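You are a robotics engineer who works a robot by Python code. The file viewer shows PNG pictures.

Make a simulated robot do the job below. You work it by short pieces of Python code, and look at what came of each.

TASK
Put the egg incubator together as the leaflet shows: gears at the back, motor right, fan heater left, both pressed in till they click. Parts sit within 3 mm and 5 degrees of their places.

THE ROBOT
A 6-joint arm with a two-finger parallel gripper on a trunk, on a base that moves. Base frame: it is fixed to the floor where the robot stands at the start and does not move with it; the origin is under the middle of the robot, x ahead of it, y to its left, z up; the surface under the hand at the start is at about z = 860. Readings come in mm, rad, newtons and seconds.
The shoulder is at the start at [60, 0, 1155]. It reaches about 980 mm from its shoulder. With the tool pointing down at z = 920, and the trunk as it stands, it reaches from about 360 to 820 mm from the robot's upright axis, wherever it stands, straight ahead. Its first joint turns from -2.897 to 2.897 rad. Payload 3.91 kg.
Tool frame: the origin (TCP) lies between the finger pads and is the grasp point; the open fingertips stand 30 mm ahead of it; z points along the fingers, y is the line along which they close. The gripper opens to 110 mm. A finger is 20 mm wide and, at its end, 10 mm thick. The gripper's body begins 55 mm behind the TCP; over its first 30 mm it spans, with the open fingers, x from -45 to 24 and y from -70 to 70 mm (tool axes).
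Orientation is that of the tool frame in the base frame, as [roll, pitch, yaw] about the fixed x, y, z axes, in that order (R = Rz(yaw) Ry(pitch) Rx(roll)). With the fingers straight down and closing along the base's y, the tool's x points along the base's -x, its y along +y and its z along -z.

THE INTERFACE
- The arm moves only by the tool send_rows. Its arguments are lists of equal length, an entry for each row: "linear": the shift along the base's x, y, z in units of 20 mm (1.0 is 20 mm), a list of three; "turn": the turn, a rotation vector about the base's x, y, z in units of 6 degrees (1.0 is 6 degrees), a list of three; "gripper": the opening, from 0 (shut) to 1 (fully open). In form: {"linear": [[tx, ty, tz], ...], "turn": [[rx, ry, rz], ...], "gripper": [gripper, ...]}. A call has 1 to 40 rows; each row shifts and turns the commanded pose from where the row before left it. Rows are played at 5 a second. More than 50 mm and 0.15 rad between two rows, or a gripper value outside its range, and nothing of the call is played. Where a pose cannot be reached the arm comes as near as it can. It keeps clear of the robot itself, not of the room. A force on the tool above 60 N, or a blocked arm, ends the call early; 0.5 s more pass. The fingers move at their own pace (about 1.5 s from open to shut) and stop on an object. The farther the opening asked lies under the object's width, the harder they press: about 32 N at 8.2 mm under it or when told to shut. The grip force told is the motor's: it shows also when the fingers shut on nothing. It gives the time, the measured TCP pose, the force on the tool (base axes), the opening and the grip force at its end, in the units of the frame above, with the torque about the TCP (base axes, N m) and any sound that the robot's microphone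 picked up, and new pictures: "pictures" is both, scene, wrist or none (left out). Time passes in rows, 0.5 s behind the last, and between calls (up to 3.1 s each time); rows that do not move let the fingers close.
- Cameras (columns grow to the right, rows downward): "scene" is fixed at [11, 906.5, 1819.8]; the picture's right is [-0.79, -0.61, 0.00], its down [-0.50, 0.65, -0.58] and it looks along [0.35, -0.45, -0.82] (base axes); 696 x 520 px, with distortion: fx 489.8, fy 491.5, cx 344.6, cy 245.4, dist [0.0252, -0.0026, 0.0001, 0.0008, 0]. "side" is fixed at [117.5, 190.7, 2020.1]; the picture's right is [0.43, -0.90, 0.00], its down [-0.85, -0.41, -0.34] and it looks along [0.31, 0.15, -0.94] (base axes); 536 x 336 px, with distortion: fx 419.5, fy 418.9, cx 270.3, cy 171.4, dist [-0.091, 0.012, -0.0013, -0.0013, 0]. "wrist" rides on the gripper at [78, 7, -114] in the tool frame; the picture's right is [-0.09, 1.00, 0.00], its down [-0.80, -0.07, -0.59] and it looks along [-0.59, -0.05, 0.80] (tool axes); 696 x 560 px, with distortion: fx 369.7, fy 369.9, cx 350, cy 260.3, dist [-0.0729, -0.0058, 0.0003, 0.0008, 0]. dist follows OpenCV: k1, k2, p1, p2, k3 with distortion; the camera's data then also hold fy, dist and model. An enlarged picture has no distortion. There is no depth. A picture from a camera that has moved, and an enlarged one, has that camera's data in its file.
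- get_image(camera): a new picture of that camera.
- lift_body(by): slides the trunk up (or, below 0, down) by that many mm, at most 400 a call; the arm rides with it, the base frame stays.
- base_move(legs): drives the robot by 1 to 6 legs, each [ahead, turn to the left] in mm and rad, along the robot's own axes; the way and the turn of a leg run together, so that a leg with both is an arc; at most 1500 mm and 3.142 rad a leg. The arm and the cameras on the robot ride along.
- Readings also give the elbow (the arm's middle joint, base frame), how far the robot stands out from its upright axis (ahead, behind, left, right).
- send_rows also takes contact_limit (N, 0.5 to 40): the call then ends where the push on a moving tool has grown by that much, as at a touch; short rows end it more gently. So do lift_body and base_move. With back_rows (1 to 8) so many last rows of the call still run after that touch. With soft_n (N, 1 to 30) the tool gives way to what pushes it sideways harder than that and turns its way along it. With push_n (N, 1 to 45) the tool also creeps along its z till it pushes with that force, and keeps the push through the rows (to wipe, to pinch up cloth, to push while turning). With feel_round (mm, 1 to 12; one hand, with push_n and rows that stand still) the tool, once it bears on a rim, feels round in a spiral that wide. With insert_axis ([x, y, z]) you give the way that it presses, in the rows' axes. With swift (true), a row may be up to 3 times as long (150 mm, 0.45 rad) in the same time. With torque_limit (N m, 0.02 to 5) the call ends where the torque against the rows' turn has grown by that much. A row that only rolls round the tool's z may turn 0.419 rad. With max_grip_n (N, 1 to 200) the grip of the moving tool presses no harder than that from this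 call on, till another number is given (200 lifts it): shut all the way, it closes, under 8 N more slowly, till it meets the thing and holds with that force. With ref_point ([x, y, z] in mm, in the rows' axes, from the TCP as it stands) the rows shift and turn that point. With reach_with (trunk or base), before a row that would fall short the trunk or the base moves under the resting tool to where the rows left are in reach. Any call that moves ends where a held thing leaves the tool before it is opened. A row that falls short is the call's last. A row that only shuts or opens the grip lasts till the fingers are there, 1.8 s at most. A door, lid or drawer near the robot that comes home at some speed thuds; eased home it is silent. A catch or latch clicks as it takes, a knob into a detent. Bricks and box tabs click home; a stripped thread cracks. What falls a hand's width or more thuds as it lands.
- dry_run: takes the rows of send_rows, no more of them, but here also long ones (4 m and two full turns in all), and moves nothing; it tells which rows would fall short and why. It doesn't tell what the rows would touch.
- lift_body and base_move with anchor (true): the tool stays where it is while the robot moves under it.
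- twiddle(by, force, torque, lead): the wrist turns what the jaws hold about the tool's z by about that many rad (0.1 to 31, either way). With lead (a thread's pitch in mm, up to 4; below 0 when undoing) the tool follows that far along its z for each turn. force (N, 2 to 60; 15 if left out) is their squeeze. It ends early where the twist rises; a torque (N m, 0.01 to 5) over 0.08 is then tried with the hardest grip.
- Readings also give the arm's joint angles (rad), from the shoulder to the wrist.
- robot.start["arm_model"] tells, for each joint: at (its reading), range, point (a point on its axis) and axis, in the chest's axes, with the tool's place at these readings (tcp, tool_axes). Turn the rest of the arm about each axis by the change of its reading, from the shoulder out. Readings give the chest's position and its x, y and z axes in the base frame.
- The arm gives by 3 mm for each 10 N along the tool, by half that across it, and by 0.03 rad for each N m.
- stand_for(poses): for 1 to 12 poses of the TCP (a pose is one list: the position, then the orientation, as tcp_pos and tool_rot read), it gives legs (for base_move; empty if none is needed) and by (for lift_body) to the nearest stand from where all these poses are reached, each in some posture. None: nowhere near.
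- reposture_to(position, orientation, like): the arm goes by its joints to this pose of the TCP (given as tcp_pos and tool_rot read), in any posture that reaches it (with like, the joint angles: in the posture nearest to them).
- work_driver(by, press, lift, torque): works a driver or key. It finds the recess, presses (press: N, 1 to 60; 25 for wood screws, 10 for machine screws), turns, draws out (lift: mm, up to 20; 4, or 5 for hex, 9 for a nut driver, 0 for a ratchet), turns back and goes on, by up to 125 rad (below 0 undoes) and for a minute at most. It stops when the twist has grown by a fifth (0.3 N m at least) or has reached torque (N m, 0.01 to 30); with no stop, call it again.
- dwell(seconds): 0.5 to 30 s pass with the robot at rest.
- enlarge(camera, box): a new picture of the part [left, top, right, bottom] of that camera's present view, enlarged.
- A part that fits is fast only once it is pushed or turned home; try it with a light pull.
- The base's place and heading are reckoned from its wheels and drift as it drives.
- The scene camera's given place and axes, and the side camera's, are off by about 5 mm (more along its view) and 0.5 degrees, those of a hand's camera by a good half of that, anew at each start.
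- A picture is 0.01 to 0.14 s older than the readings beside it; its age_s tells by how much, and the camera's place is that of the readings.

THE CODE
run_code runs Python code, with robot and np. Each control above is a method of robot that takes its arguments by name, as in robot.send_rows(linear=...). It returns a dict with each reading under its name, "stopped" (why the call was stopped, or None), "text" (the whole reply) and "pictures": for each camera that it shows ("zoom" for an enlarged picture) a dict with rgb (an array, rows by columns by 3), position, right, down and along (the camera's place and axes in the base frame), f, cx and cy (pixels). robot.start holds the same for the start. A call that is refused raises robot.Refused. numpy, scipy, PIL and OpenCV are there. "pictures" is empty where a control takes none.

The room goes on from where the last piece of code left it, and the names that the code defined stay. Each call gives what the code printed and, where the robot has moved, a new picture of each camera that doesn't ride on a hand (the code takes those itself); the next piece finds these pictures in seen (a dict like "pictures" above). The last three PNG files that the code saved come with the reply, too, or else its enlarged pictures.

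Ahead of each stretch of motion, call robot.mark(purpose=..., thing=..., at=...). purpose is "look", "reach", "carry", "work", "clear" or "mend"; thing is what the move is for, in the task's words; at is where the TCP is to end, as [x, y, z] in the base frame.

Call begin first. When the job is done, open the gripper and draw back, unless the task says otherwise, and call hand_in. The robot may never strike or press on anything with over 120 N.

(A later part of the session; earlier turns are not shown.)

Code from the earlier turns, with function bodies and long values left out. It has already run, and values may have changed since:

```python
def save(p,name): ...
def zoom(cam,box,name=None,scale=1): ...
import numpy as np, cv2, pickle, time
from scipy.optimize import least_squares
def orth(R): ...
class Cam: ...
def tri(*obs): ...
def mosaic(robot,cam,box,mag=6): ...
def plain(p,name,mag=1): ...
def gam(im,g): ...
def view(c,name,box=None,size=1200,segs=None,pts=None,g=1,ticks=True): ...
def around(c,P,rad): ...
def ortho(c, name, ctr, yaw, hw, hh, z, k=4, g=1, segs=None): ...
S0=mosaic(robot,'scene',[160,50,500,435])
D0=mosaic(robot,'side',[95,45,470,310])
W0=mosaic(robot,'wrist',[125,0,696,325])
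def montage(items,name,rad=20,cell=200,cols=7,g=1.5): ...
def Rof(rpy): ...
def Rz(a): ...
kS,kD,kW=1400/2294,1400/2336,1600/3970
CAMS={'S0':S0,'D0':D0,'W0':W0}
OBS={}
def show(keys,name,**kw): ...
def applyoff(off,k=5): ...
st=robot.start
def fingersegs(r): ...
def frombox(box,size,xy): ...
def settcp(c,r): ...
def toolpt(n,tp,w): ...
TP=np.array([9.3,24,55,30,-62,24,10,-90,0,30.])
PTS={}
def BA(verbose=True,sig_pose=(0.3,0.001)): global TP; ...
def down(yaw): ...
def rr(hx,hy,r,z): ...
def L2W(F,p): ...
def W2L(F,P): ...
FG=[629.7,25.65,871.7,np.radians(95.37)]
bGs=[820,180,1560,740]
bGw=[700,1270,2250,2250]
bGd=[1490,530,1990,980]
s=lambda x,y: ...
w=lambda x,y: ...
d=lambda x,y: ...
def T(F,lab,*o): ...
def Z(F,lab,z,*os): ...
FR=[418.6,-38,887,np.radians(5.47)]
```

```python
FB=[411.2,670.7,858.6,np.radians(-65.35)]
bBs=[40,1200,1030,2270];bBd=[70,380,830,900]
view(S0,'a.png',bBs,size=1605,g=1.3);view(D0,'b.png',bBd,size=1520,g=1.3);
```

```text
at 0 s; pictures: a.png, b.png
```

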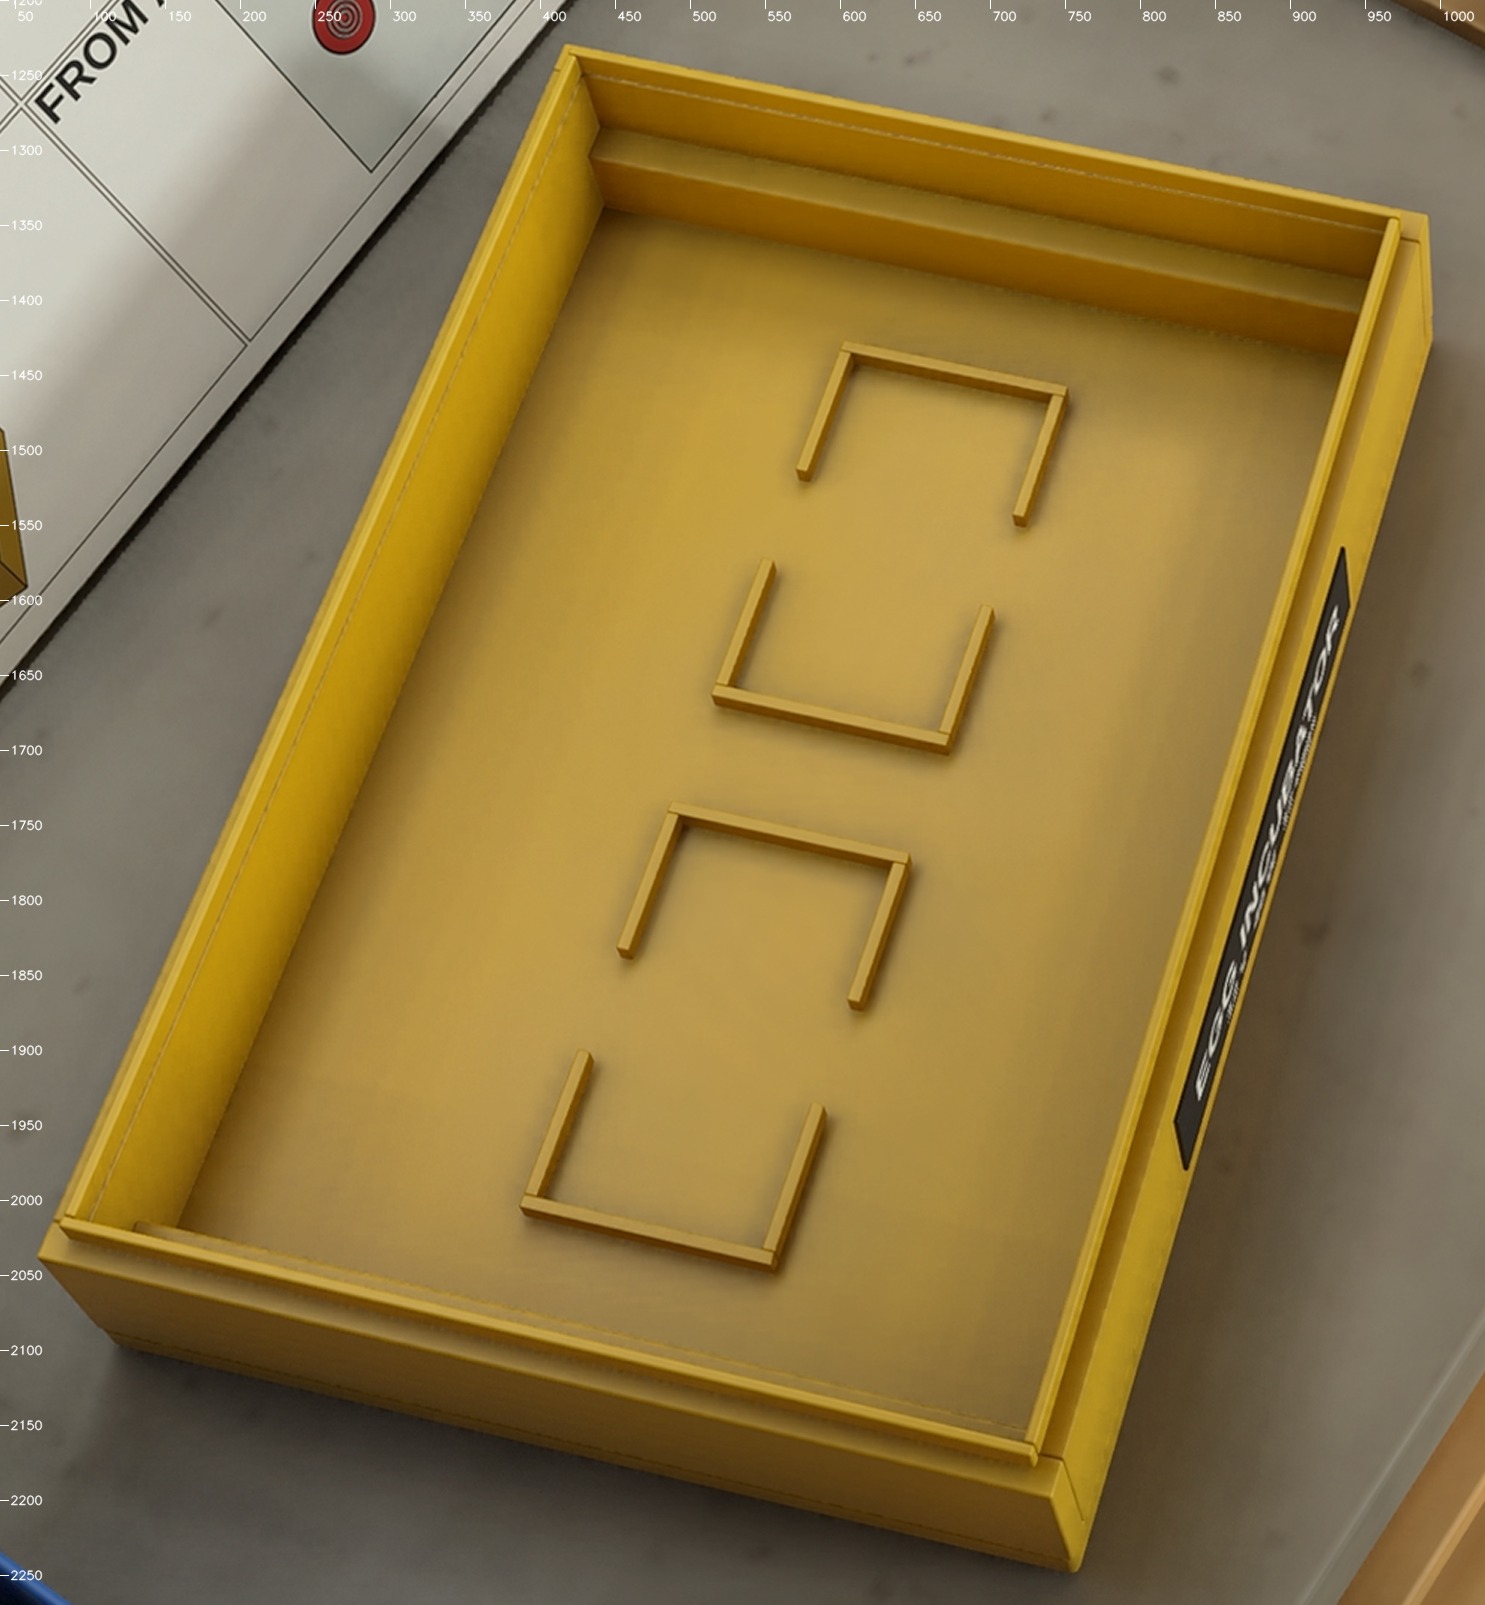

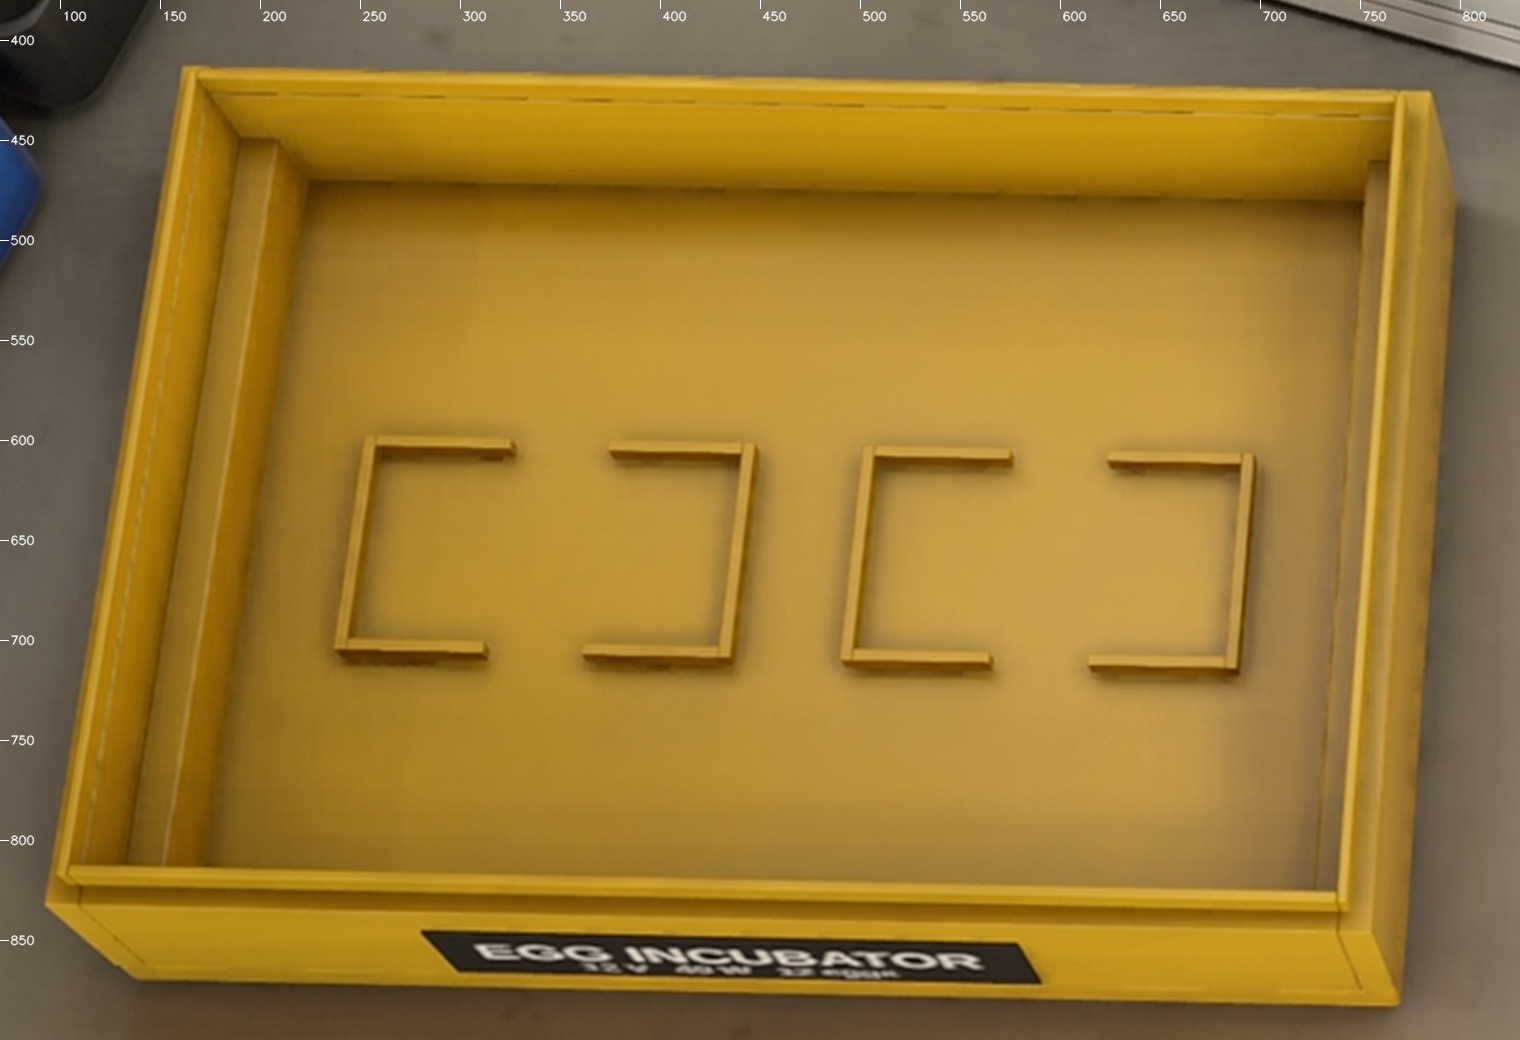

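```python
s=lambda x,y:(S0,frombox(bBs,1605,(x,y))); d=lambda x,y:(D0,frombox(bBd,1520,(x,y)))
T(FB,'shoulder FL',s(1051,1497),d(46,903))
T(FB,'shoulder FR',s(1427,215),d(1369,933))
T(FB,'lip FR',s(1401,209),d(1347,897))
T(FB,'lip BL',s(59,1221),d(184,66))
T(FB,'lip BR',s(566,44),d(1404,91))
T(FB,'lip FL',s(1034,1450),d(58,873))
T(FB,'ledge BR',s(589,156),d(1368,160))
T(FB,'ledge BL',s(137,1222),d(276,139))
T(FB,'floor BR',s(605,207),d(1364,201))
T(FB,'inner shoulder BR',s(581,75),d(1394,117))
T(FB,'label',s(1174,1122),d(420,930));T(FB,'label',s(1342,546),d(1018,943));T(FB,'label',s(1186,1172),d(458,971));T(FB,'label',s(1351,603),d(1042,984))
T(FB,'rib',s(843,341),d(1253,454));T(FB,'rib',s(1067,387),d(1237,668));T(FB,'rib',s(712,692),d(864,446));T(FB,'rib',s(947,743),d(841,660))
T(FB,'rib',s(671,802),d(755,443));T(FB,'rib',s(910,854),d(729,657));T(FB,'rib',s(520,1204),d(365,436));T(FB,'rib',s(772,1261),d(334,649))
Z(FB,'inner',65.9,s(579,57),s(77,1216),s(1025,1442),s(1390,218),d(196,77),d(1395,99),d(70,866),d(1337,892))
view(S0,'a.png',[400,380,1700,1320],size=1560,g=1.4);view(D0,'b.png',[820,300,1880,1360],size=1590,g=1.4);
```

```text
shoulder FL [-153.7 -108.5   57.3] [0.15, 0.15]
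shoulder FR [ 152.5 -109.1   58.3] [0.1, 0.1]
lip FR [ 148.  -103.7   66.6] [0.36, 0.36]
lip BL [-148.6  102.4   68.1] [0.11, 0.11]
lip BR [147.8 103.8  66. ] [0.38, 0.38]
lip FL [-148.  -104.2   66.8] [0.12, 0.12]
ledge BR [135.5  99.5  36.2] [0.05, 0.05]
ledge BL [-136.8   99.9   35.1] [0.04, 0.04]
floor BR [132.4  97.5  17.8] [0.14, 0.14]
inner shoulder BR [144.6 100.4  58.3] [0.2, 0.2]
label [ -70.4 -109.3   45.8] [0.04, 0.04]
label [  69.2 -109.4   45.9] [0.03, 0.03]
label [ -70.5 -109.8   15.5] [0.08, 0.08]
label [  69.4 -110.3   16.8] [0.07, 0.07]
rib [109.5  27.9  17.3] [0.15, 0.15]
rib [109.8 -28.7  17. ] [0.03, 0.03]
rib [13.4 27.6 18.1] [0.14, 0.14]
rib [ 13.5 -29.1  18. ] [0.06, 0.06]
rib [-14.   28.2  16.6] [0.07, 0.07]
rib [-14.1 -28.9  17.2] [0.14, 0.14]
rib [-110.3   27.7   18. ] [0.18, 0.18]
rib [-110.1  -29.3   18.6] [0.01, 0.01]
inner [[145.2, 99.9], [-146.3, 100.0], [-146.7, -102.0], [145.3, -102.0], [-146.2, 100.7], [145.7, 101.2], [-145.9, -102.1], [145.6, -101.9]]
at 0 s; pictures: a.png, b.png
```

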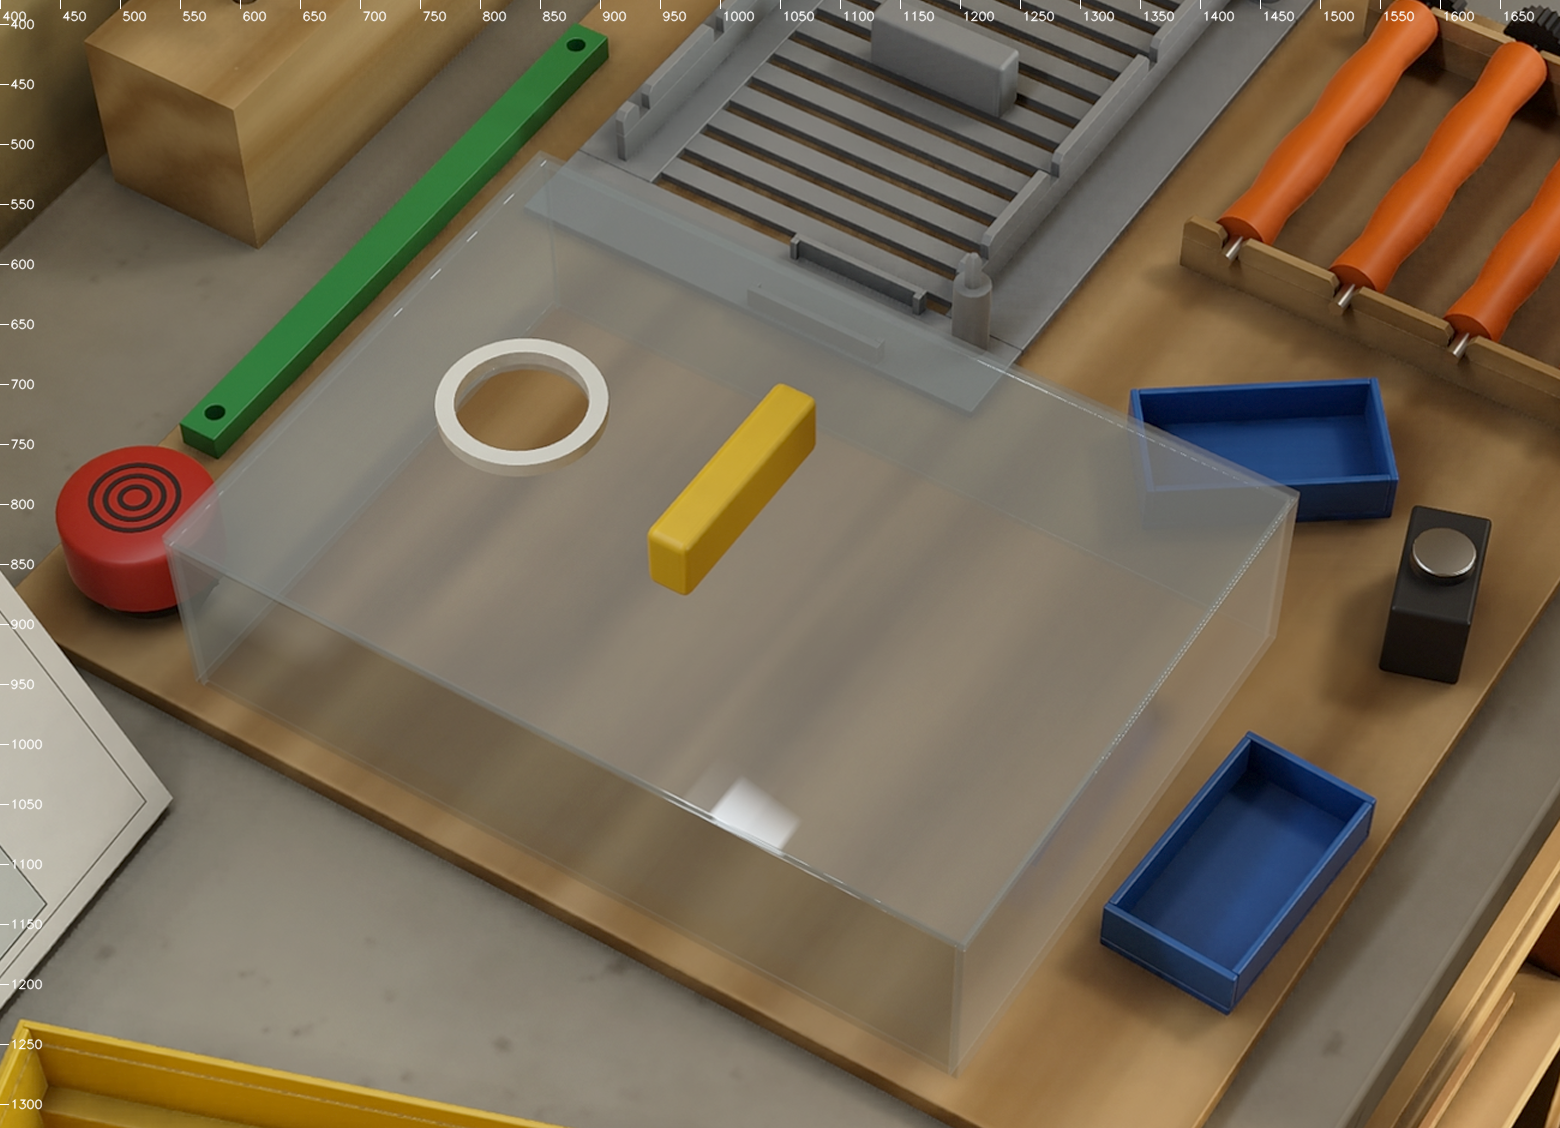

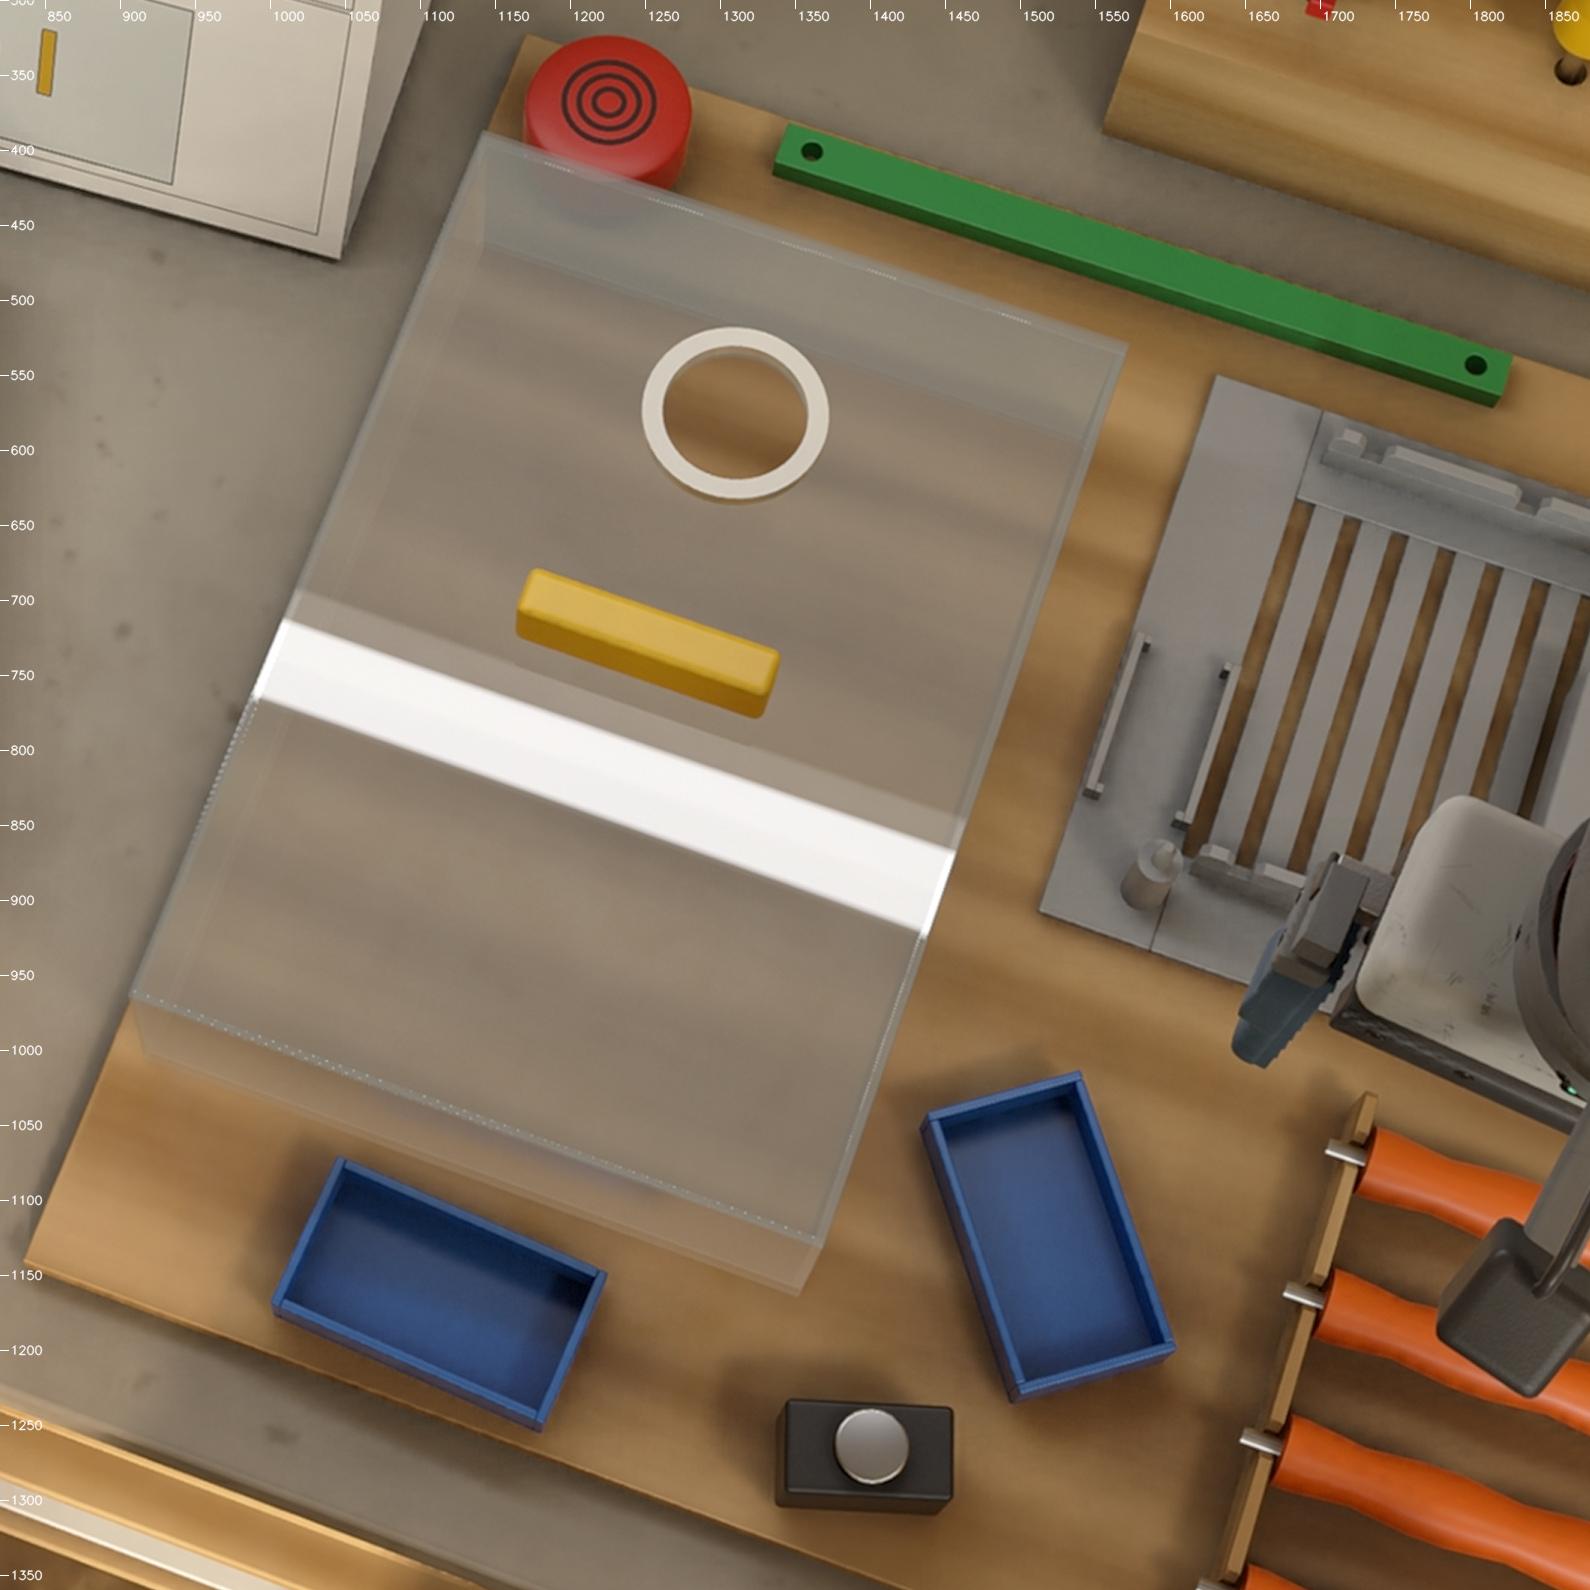

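```python
s=lambda x,y:(S0,frombox([400,380,1700,1320],1560,(x,y))); d=lambda x,y:(D0,frombox([820,300,1880,1360],1590,(x,y)))
O=[0,0,0,0]
Lc=[T(O,'lid',s(162,540),d(484,130)),T(O,'lid',s(541,151),d(1129,345)),T(O,'lid',s(1300,492),d(823,1246)),T(O,'lid',s(961,950),d(128,994))]
Lc=np.array(Lc);print(Lc.mean(0),[np.linalg.norm(Lc[i]-Lc[i-1]).round(1) for i in range(4)],[np.degrees(np.arctan2(*(Lc[i]-Lc[i-1])[[1,0]])).round(2) for i in range(4)])
T(O,'lid bottom',s(955,1078),d(146,1054));T(O,'lid bottom',s(1275,637),d(798,1297))
T(O,'ring',s(521.5,401.5),d(735.5,412.5))
T(O,'lid handle',s(647,533),d(534,567));T(O,'lid handle',s(780,382),d(781,652));T(O,'lid handle',s(817,400),d(765,699));T(O,'lid handle',s(685,552),d(516,612))
Mc=np.array([T(O,'motor',s(1413,505),d(954,1407)),T(O,'motor',s(1492,518),d(952,1497)),T(O,'motor',s(1472,620),d(785,1491)),T(O,'motor',s(1392,606),d(787,1399))])
print(Mc.mean(0),[np.linalg.norm(Mc[i]-Mc[i-1]).round(1) for i in range(4)],[np.degrees(np.arctan2(*(Mc[i]-Mc[i-1])[[1,0]])).round(2) for i in range(4)])
T(O,'motor cap',s(1444.5,552),d(872,1446));T(O,'motor bottom',s(1457,685),d(775,1506))
T(O,'rail',s(180,424),d(789,124));T(O,'rail',s(214,441),d(774,160));T(O,'rail',s(579,24),d(1513,356));T(O,'rail',s(608,37),d(1501,393));T(O,'rail bot',s(217,460),d(773,175))
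Sp=plain(robot.start['pictures']['scene'],'scene');Dp=plain(robot.start['pictures']['side'],'side')
T(O,'leaflet top right',(S0,np.array((45,261))/kS),(Dp,(274.5,24.5)))
Ss=mosaic(robot,'scene',[200,150,316,237]);
view(S0,'a.png',around(S0,[700,397,890],50),size=800,g=1.8);view(D0,'b.png',around(D0,[700,397,890],50),size=800,g=1.8);
zoom('side',[195,45,284,101],'c.png',2.4);
```

```text
lid [656.3 423.1 940.6] [0.38, 0.38]
lid [675.5 208.1 942.9] [0.02, 0.02]
lid [371.6 179.1 943.5] [0.15, 0.15]
lid [351.8 394.3 940.2] [0.09, 0.09]
[513.772 301.146 941.793] [np.float64(305.8), np.float64(215.8), np.float64(305.3), np.float64(216.2)] [np.float64(5.39), np.float64(-84.88), np.float64(-174.54), np.float64(95.25)]
lid bottom [352.  393.8 868.3] [0.32, 0.32]
lid bottom [371.7 178.8 868.4] [0.18, 0.18]
ring [598.  309.  948.3] [0.03, 0.03]
lid handle [517.1 340.6 966.5] [0.13, 0.13]
lid handle [524.4 262.7 966.7] [0.25, 0.25]
lid handle [509.5 261.1 966. ] [0.33, 0.33]
lid handle [502.  339.3 966.5] [0.28, 0.28]
motor [354.7 124.4 900.5] [0.04, 0.04]
motor [329.5 114.7 902.7] [0.3, 0.3]
motor [309.9 159.5 904.4] [0.09, 0.09]
motor [334.9 169.8 903.2] [0.11, 0.11]
[332.253 142.118 902.696] [np.float64(49.6), np.float64(27.1), np.float64(48.9), np.float64(27.1)] [np.float64(-66.36), np.float64(-158.93), np.float64(113.71), np.float64(22.49)]
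motor cap [332.3 142.  907.5] [0.0, 0.0]
motor bottom [310.1 159.3 869.7] [0.19, 0.19]
rail [735.5 344.5 877.6] [0.01, 0.01]
rail [720.1 343.3 878.1] [0.3, 0.3]
rail [759.7  92.9 879.2] [0.64, 0.64]
rail [745.5  91.9 879.3] [0.43, 0.43]
rail bot [720.9 342.9 867. ] [0.02, 0.02]
leaflet top right [ 764.7  493.  1133.7] [0.24, 0.24]
at 0 s; pictures: a.png, b.png, c.png
```

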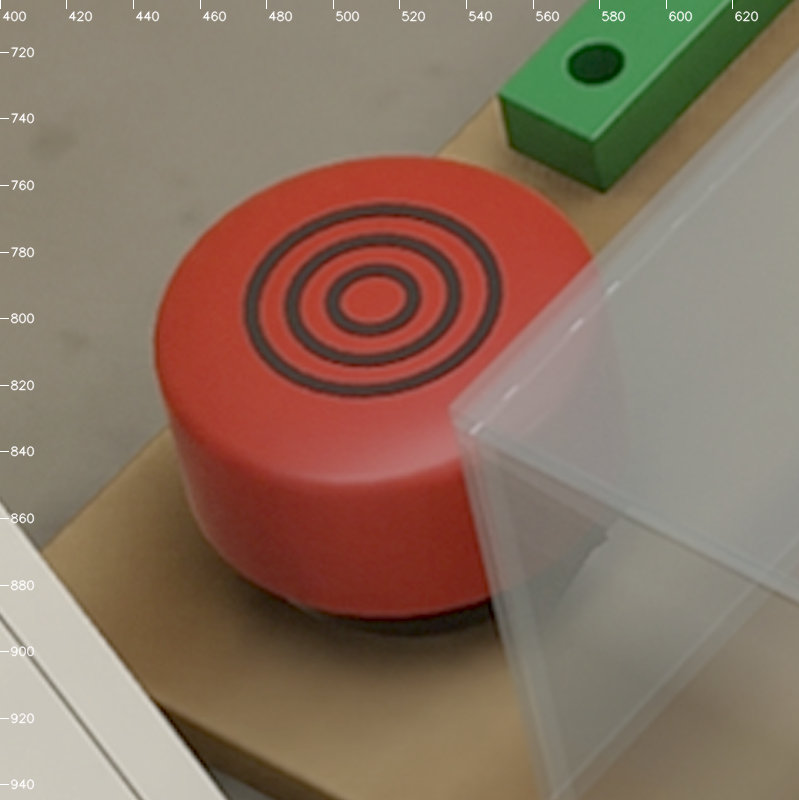

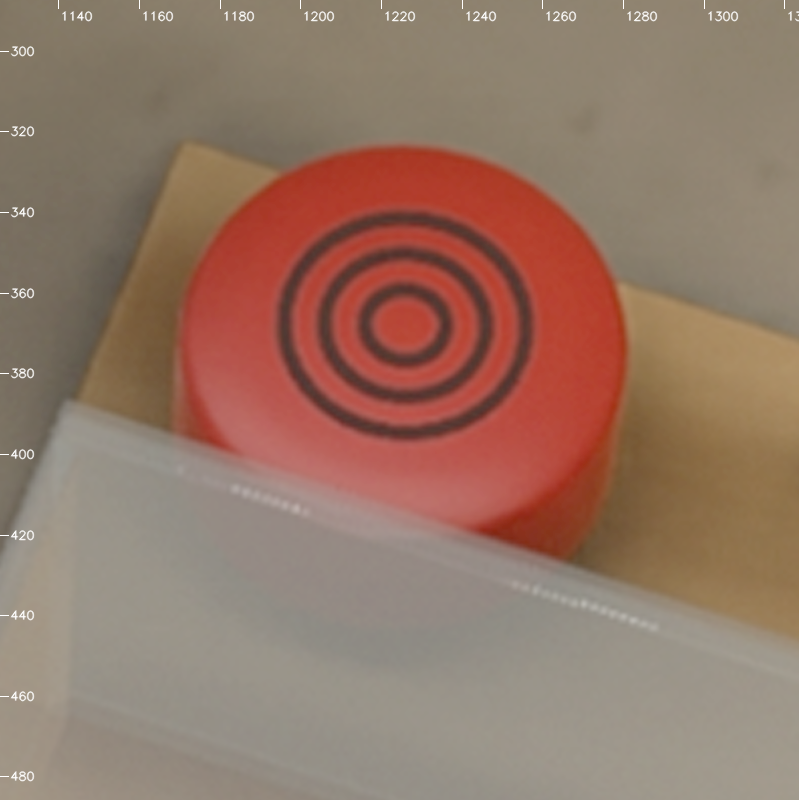

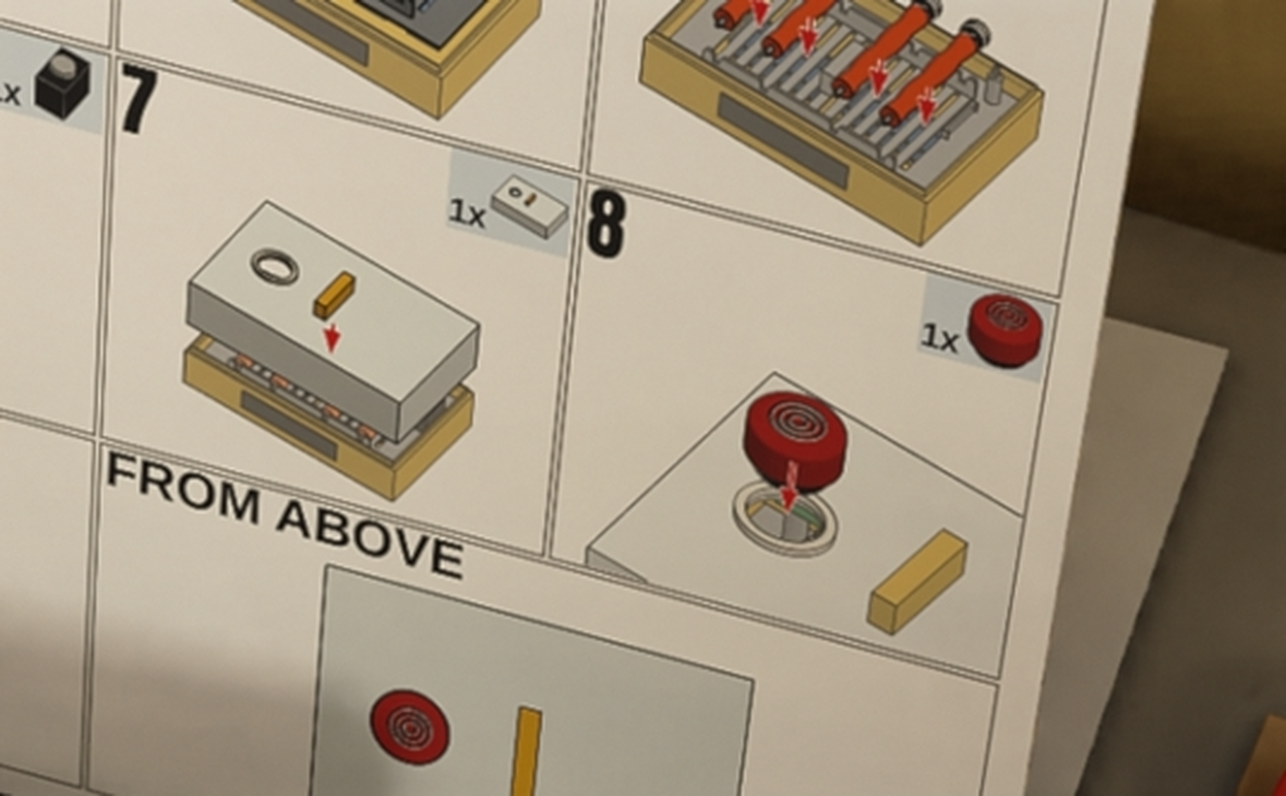

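```python
def endof(legs,x,y,h):
    for a,t in legs:
        if abs(t)<1e-6: x+=a*np.cos(h);y+=a*np.sin(h)
        else:
            R=a/t;x+=R*(np.sin(h+t)-np.sin(h));y-=R*(np.cos(h+t)-np.cos(h));h+=t
        print(round(x,1),round(y,1),round(h,3))
    return x,y,h
legs=[[-160,1.668],[325,0],[142,-1.57]]
x,y,h=endof(legs,*st['robot x, y, heading'])
at=(np.array([x,y,0])+Rz(h)@[429.6,46.8,1149.5]).round().tolist()
robot.mark(purpose='reach',thing='water tray of the egg incubator',at=at)
r=robot.base_move(legs=legs);print(r['text']);last=r
```

```text
-98.0 -104.8 1.666
-128.9 218.7 1.666
-47.5 317.3 0.096
t: 11.0
tcp_pos: [391.0, 428.0, 1148.8]
tool_rot: [-3.14, 0.001, -3.051]
wrist_force: [-0.8, -0.2, -0.1]
ft_torque: [0.01, -0.05, -0.01]
gripper_width: 109.8
finger_force: 0.1
joint angles: [-0.122, 0.042, 0.0, 2.194, -0.003, 0.904, 0.124]
elbow: [86.7, 361.7, 1553.0]
trunk travel left (down, up): [-580.0, 30.0]
robot x, y, heading: [-27.5, 346.4, 0.086]
stands out: [475.0, 260.0, 270.0, 263.0]
chest position: [-30.8, 344.7, 1155.0]
chest axes: [[0.996, 0.0897, 0.0004], [-0.0897, 0.996, 0.0001], [-0.0004, -0.0001, 1.0]]
at 11 s; pictures: scene, side
```

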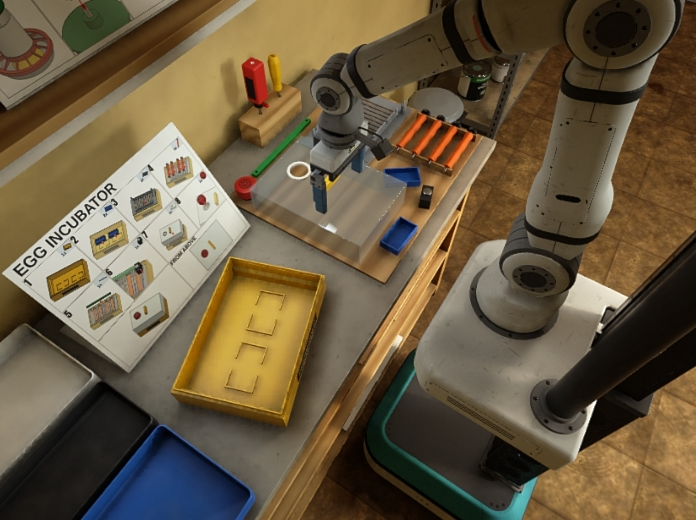

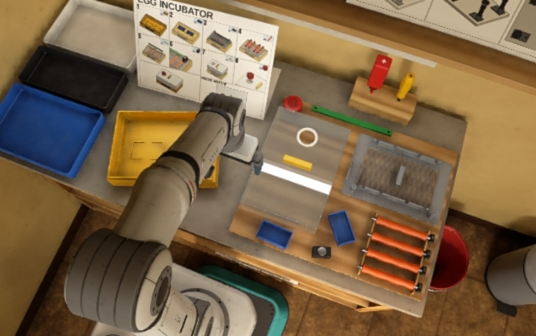

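```python
print({k:(v['position'],v['right']) for k,v in seen.items()})
S1=mosaic(robot,'scene',[285,130,401,217]);D1=mosaic(robot,'side',[200,120,289,176]);W1=mosaic(robot,'wrist',[0,0,696,325],mag=4)
for n,c in (('S1',S1),('D1',D1),('W1',W1)): CAMS[n]=c;settcp(c,last)
fs=fingersegs(last)
tn=['t_pp','t_pm','t_mp','t_mm','t_s1','t_s2','t_s3','t_s4','t_led']
def tw(c,n): return c.tcp[0]+c.tcp[1]@toolpt(n,TP,c.tcp[2])
view(S1,'a.png',size=1392,segs=fs,pts=[tw(S1,n) for n in tn],g=1.5);view(D1,'b.png',size=1072,segs=fs,pts=[tw(S1,n) for n in tn],g=1.5);view(W1,'c.png',size=1600,pts=[p for p in PTS.values() if (p-W1.pos0)@W1.R0[2]>50],g=1.3)
print(S1.rgb.shape,D1.rgb.shape,W1.rgb.shape)
for c in (W0,W1): print(c.tcp[1].T@(c.pos0-c.tcp[0]),(c.R0@c.tcp[1]).round(4).tolist())
```

```text
{'scene': (array([  11. ,  906.5, 1819.8]), array([-0.789, -0.614,  0.   ])), 'side': (array([ 117.5,  190.7, 2020.1]), array([ 0.434, -0.901,  0.   ]))}
(520, 699, 3) (339, 546, 3) (1588, 3358, 3)
[  77.804    6.3   -114.097] [[-0.0874, 0.9962, 0.0008], [-0.8008, -0.0698, -0.5948], [-0.5925, -0.0527, 0.8039]]
[  77.612    6.377 -113.888] [[-0.0875, 0.9962, 0.0007], [-0.8005, -0.0699, -0.5952], [-0.5929, -0.0526, 0.8036]]
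at 11 s; pictures: a.png, b.png, c.png
```

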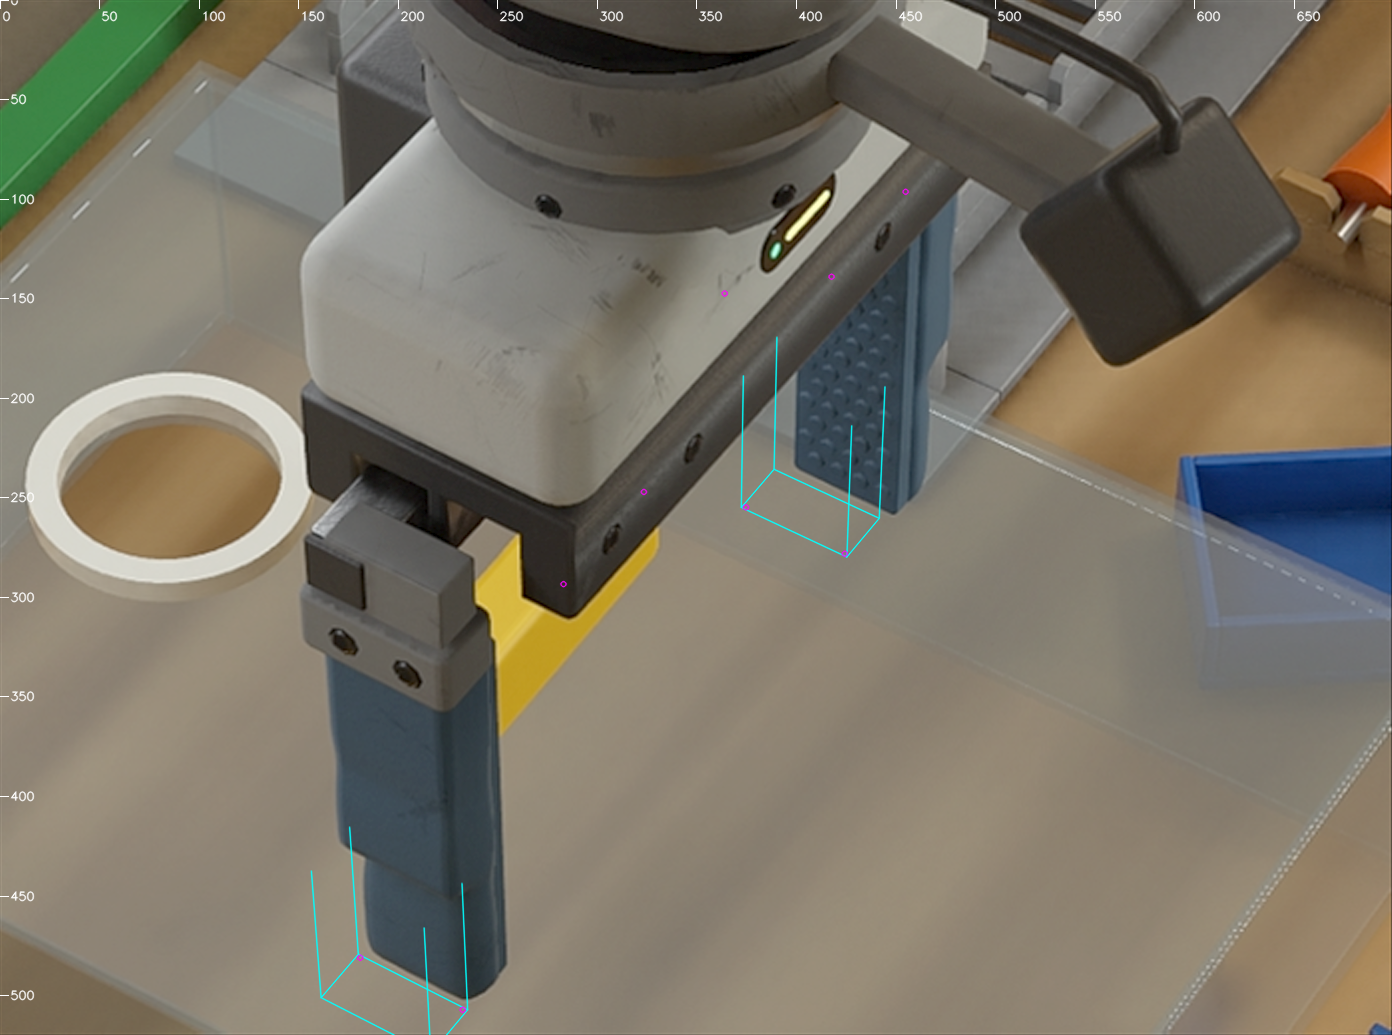

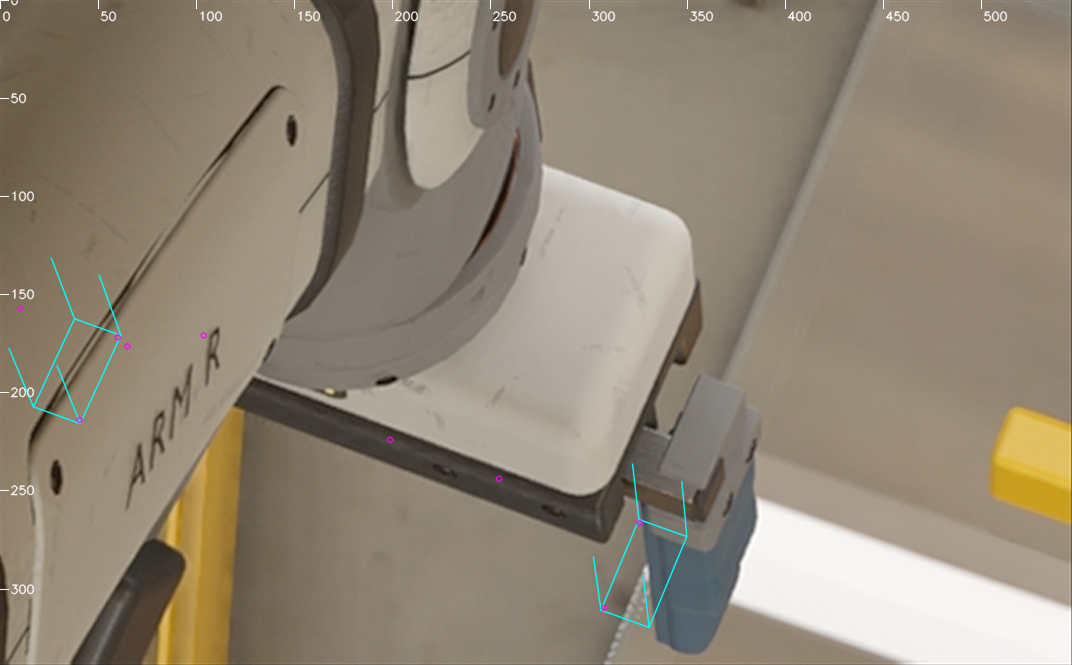

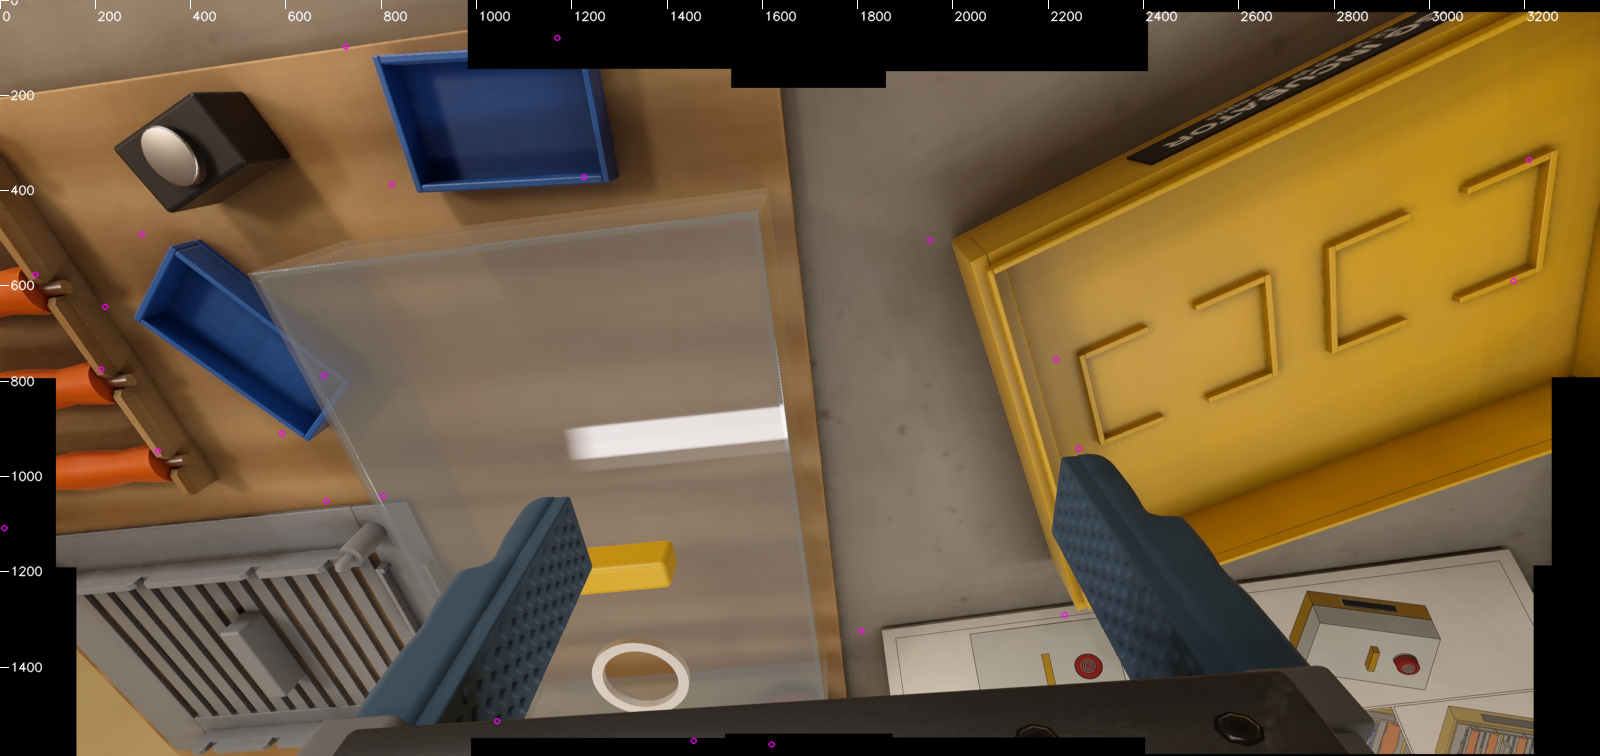

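```python
k1=1392/699;k2=1072/546;k3=1600/3358
for n,xy in {'t_mm':(796,465),'t_pm':(894,514),'t_s1':(612,540),'t_s2':(693,448),'t_s3':(882,236),'t_led':(775.5,250.5)}.items(): OBS[('S1',n)]=np.array(xy)/k1
for n,xy in {'t_s3':(444,472),'t_s4':(554,512)}.items(): OBS[('D1',n)]=np.array(xy)/k2
sB=lambda x,y:frombox(bBs,1605,(x,y)); dB=lambda x,y:frombox(bBd,1520,(x,y))
for n,a,b in (('Y5',sB(712,692),dB(864,446)),('Y6',sB(947,743),dB(841,660)),('Y7',sB(671,802),dB(755,443)),('Y8',sB(910,854),dB(729,657)),('La',sB(1342,546),dB(1018,943)),('Lb',sB(1351,603),dB(1042,984)),('Lc',sB(1174,1122),dB(420,930)),('Ld',sB(1186,1172),dB(458,971)),
  ('ring',s(521.5,401.5)[1],d(735.5,412.5)[1]),('cap',s(1444.5,552)[1],d(872,1446)[1]),('postR',frombox(bGs,1480,(783,826)),frombox(bGd,1250,(271,836)))):
    OBS[('S0',n)]=a;OBS[('D0',n)]=b;PTS[n]=tri((S0,a),(D0,b))[0]
OBS[('W0','postR')]=frombox(bGw,1550,(1351,257))
w1={'B1':(417,192),'B2':(373,57),'B4':(608,181),'A1':(306,440),'A2':(134,318),'A3':(173,246),'Y1':(1101,445),'Y2':(1079,355),'Y3':(1556,150),'Y4':(1540,270),'lf':(882,629),'Yb2':(951,238),'La':(1146,164),'Lb':(1126,157)}
def f(x):
    out=[]
    X=lambda P:Rz(x[2])@(P-[400,400,0])+[400+x[0],400+x[1],0]
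    for n,xy in w1.items(): out+=list(W1.proj(X(PTS[n]))-np.array(xy)/k3)
    return out
sol=least_squares(f,[0,0,0]);print(sol.x,np.round(sol.fun,1))
xo=sol.x;RO=Rz(xo[2]);tO=np.array([400+xo[0],400+xo[1],0])-RO@[400,400,0]
def shiftcam(c):
    c.pos0=RO@c.pos0+tO;c.R0=c.R0@RO.T
for n in ('S0','D0','S0b','W0','W0b'):
    c=CAMS[n];shiftcam(c);c.tcp=(RO@c.tcp[0]+tO,RO@c.tcp[1],c.tcp[2])
for c in (S1,D1): shiftcam(c)
for n in PTS: PTS[n]=RO@PTS[n]+tO
def shot(name,cam,box,mag=6):
    c=mosaic(robot,cam,box,mag)
    if cam!='wrist': shiftcam(c)
    settcp(c,last);CAMS[name]=c;return c
def predict(cn,names,file,**kw):
    c=CAMS[cn]
    for n in names: OBS[(cn,n)]=c.proj(tw(c,n) if n.startswith('t_') else PTS[n])
    show([(cn,n) for n in names],file,**kw)
predict('W1',list(w1)+['Y5','Y6','Y7','Y8','postR','Gs','r1','r2','r3'],'a.png')
montage([(W1,W1.proj(PTS[n]),n) for n in ('ring','cap')],'b.png',rad=120,cell=600,cols=2)
```

```text
[ 0.839 11.312  0.015] [-0.6  0.8 -2.5 -1.9 -0.8  1.3  2.6  2.6 -0.8  0.4 -6.1 -0.2 -1.1  1.  -1.9  2.7  2.2 -3.3  2.   1.1 -1.5  3.6 -0.5  1.7  8.9  1.7 -1.   0.5]
at 11 s; pictures: a.png, b.png
```

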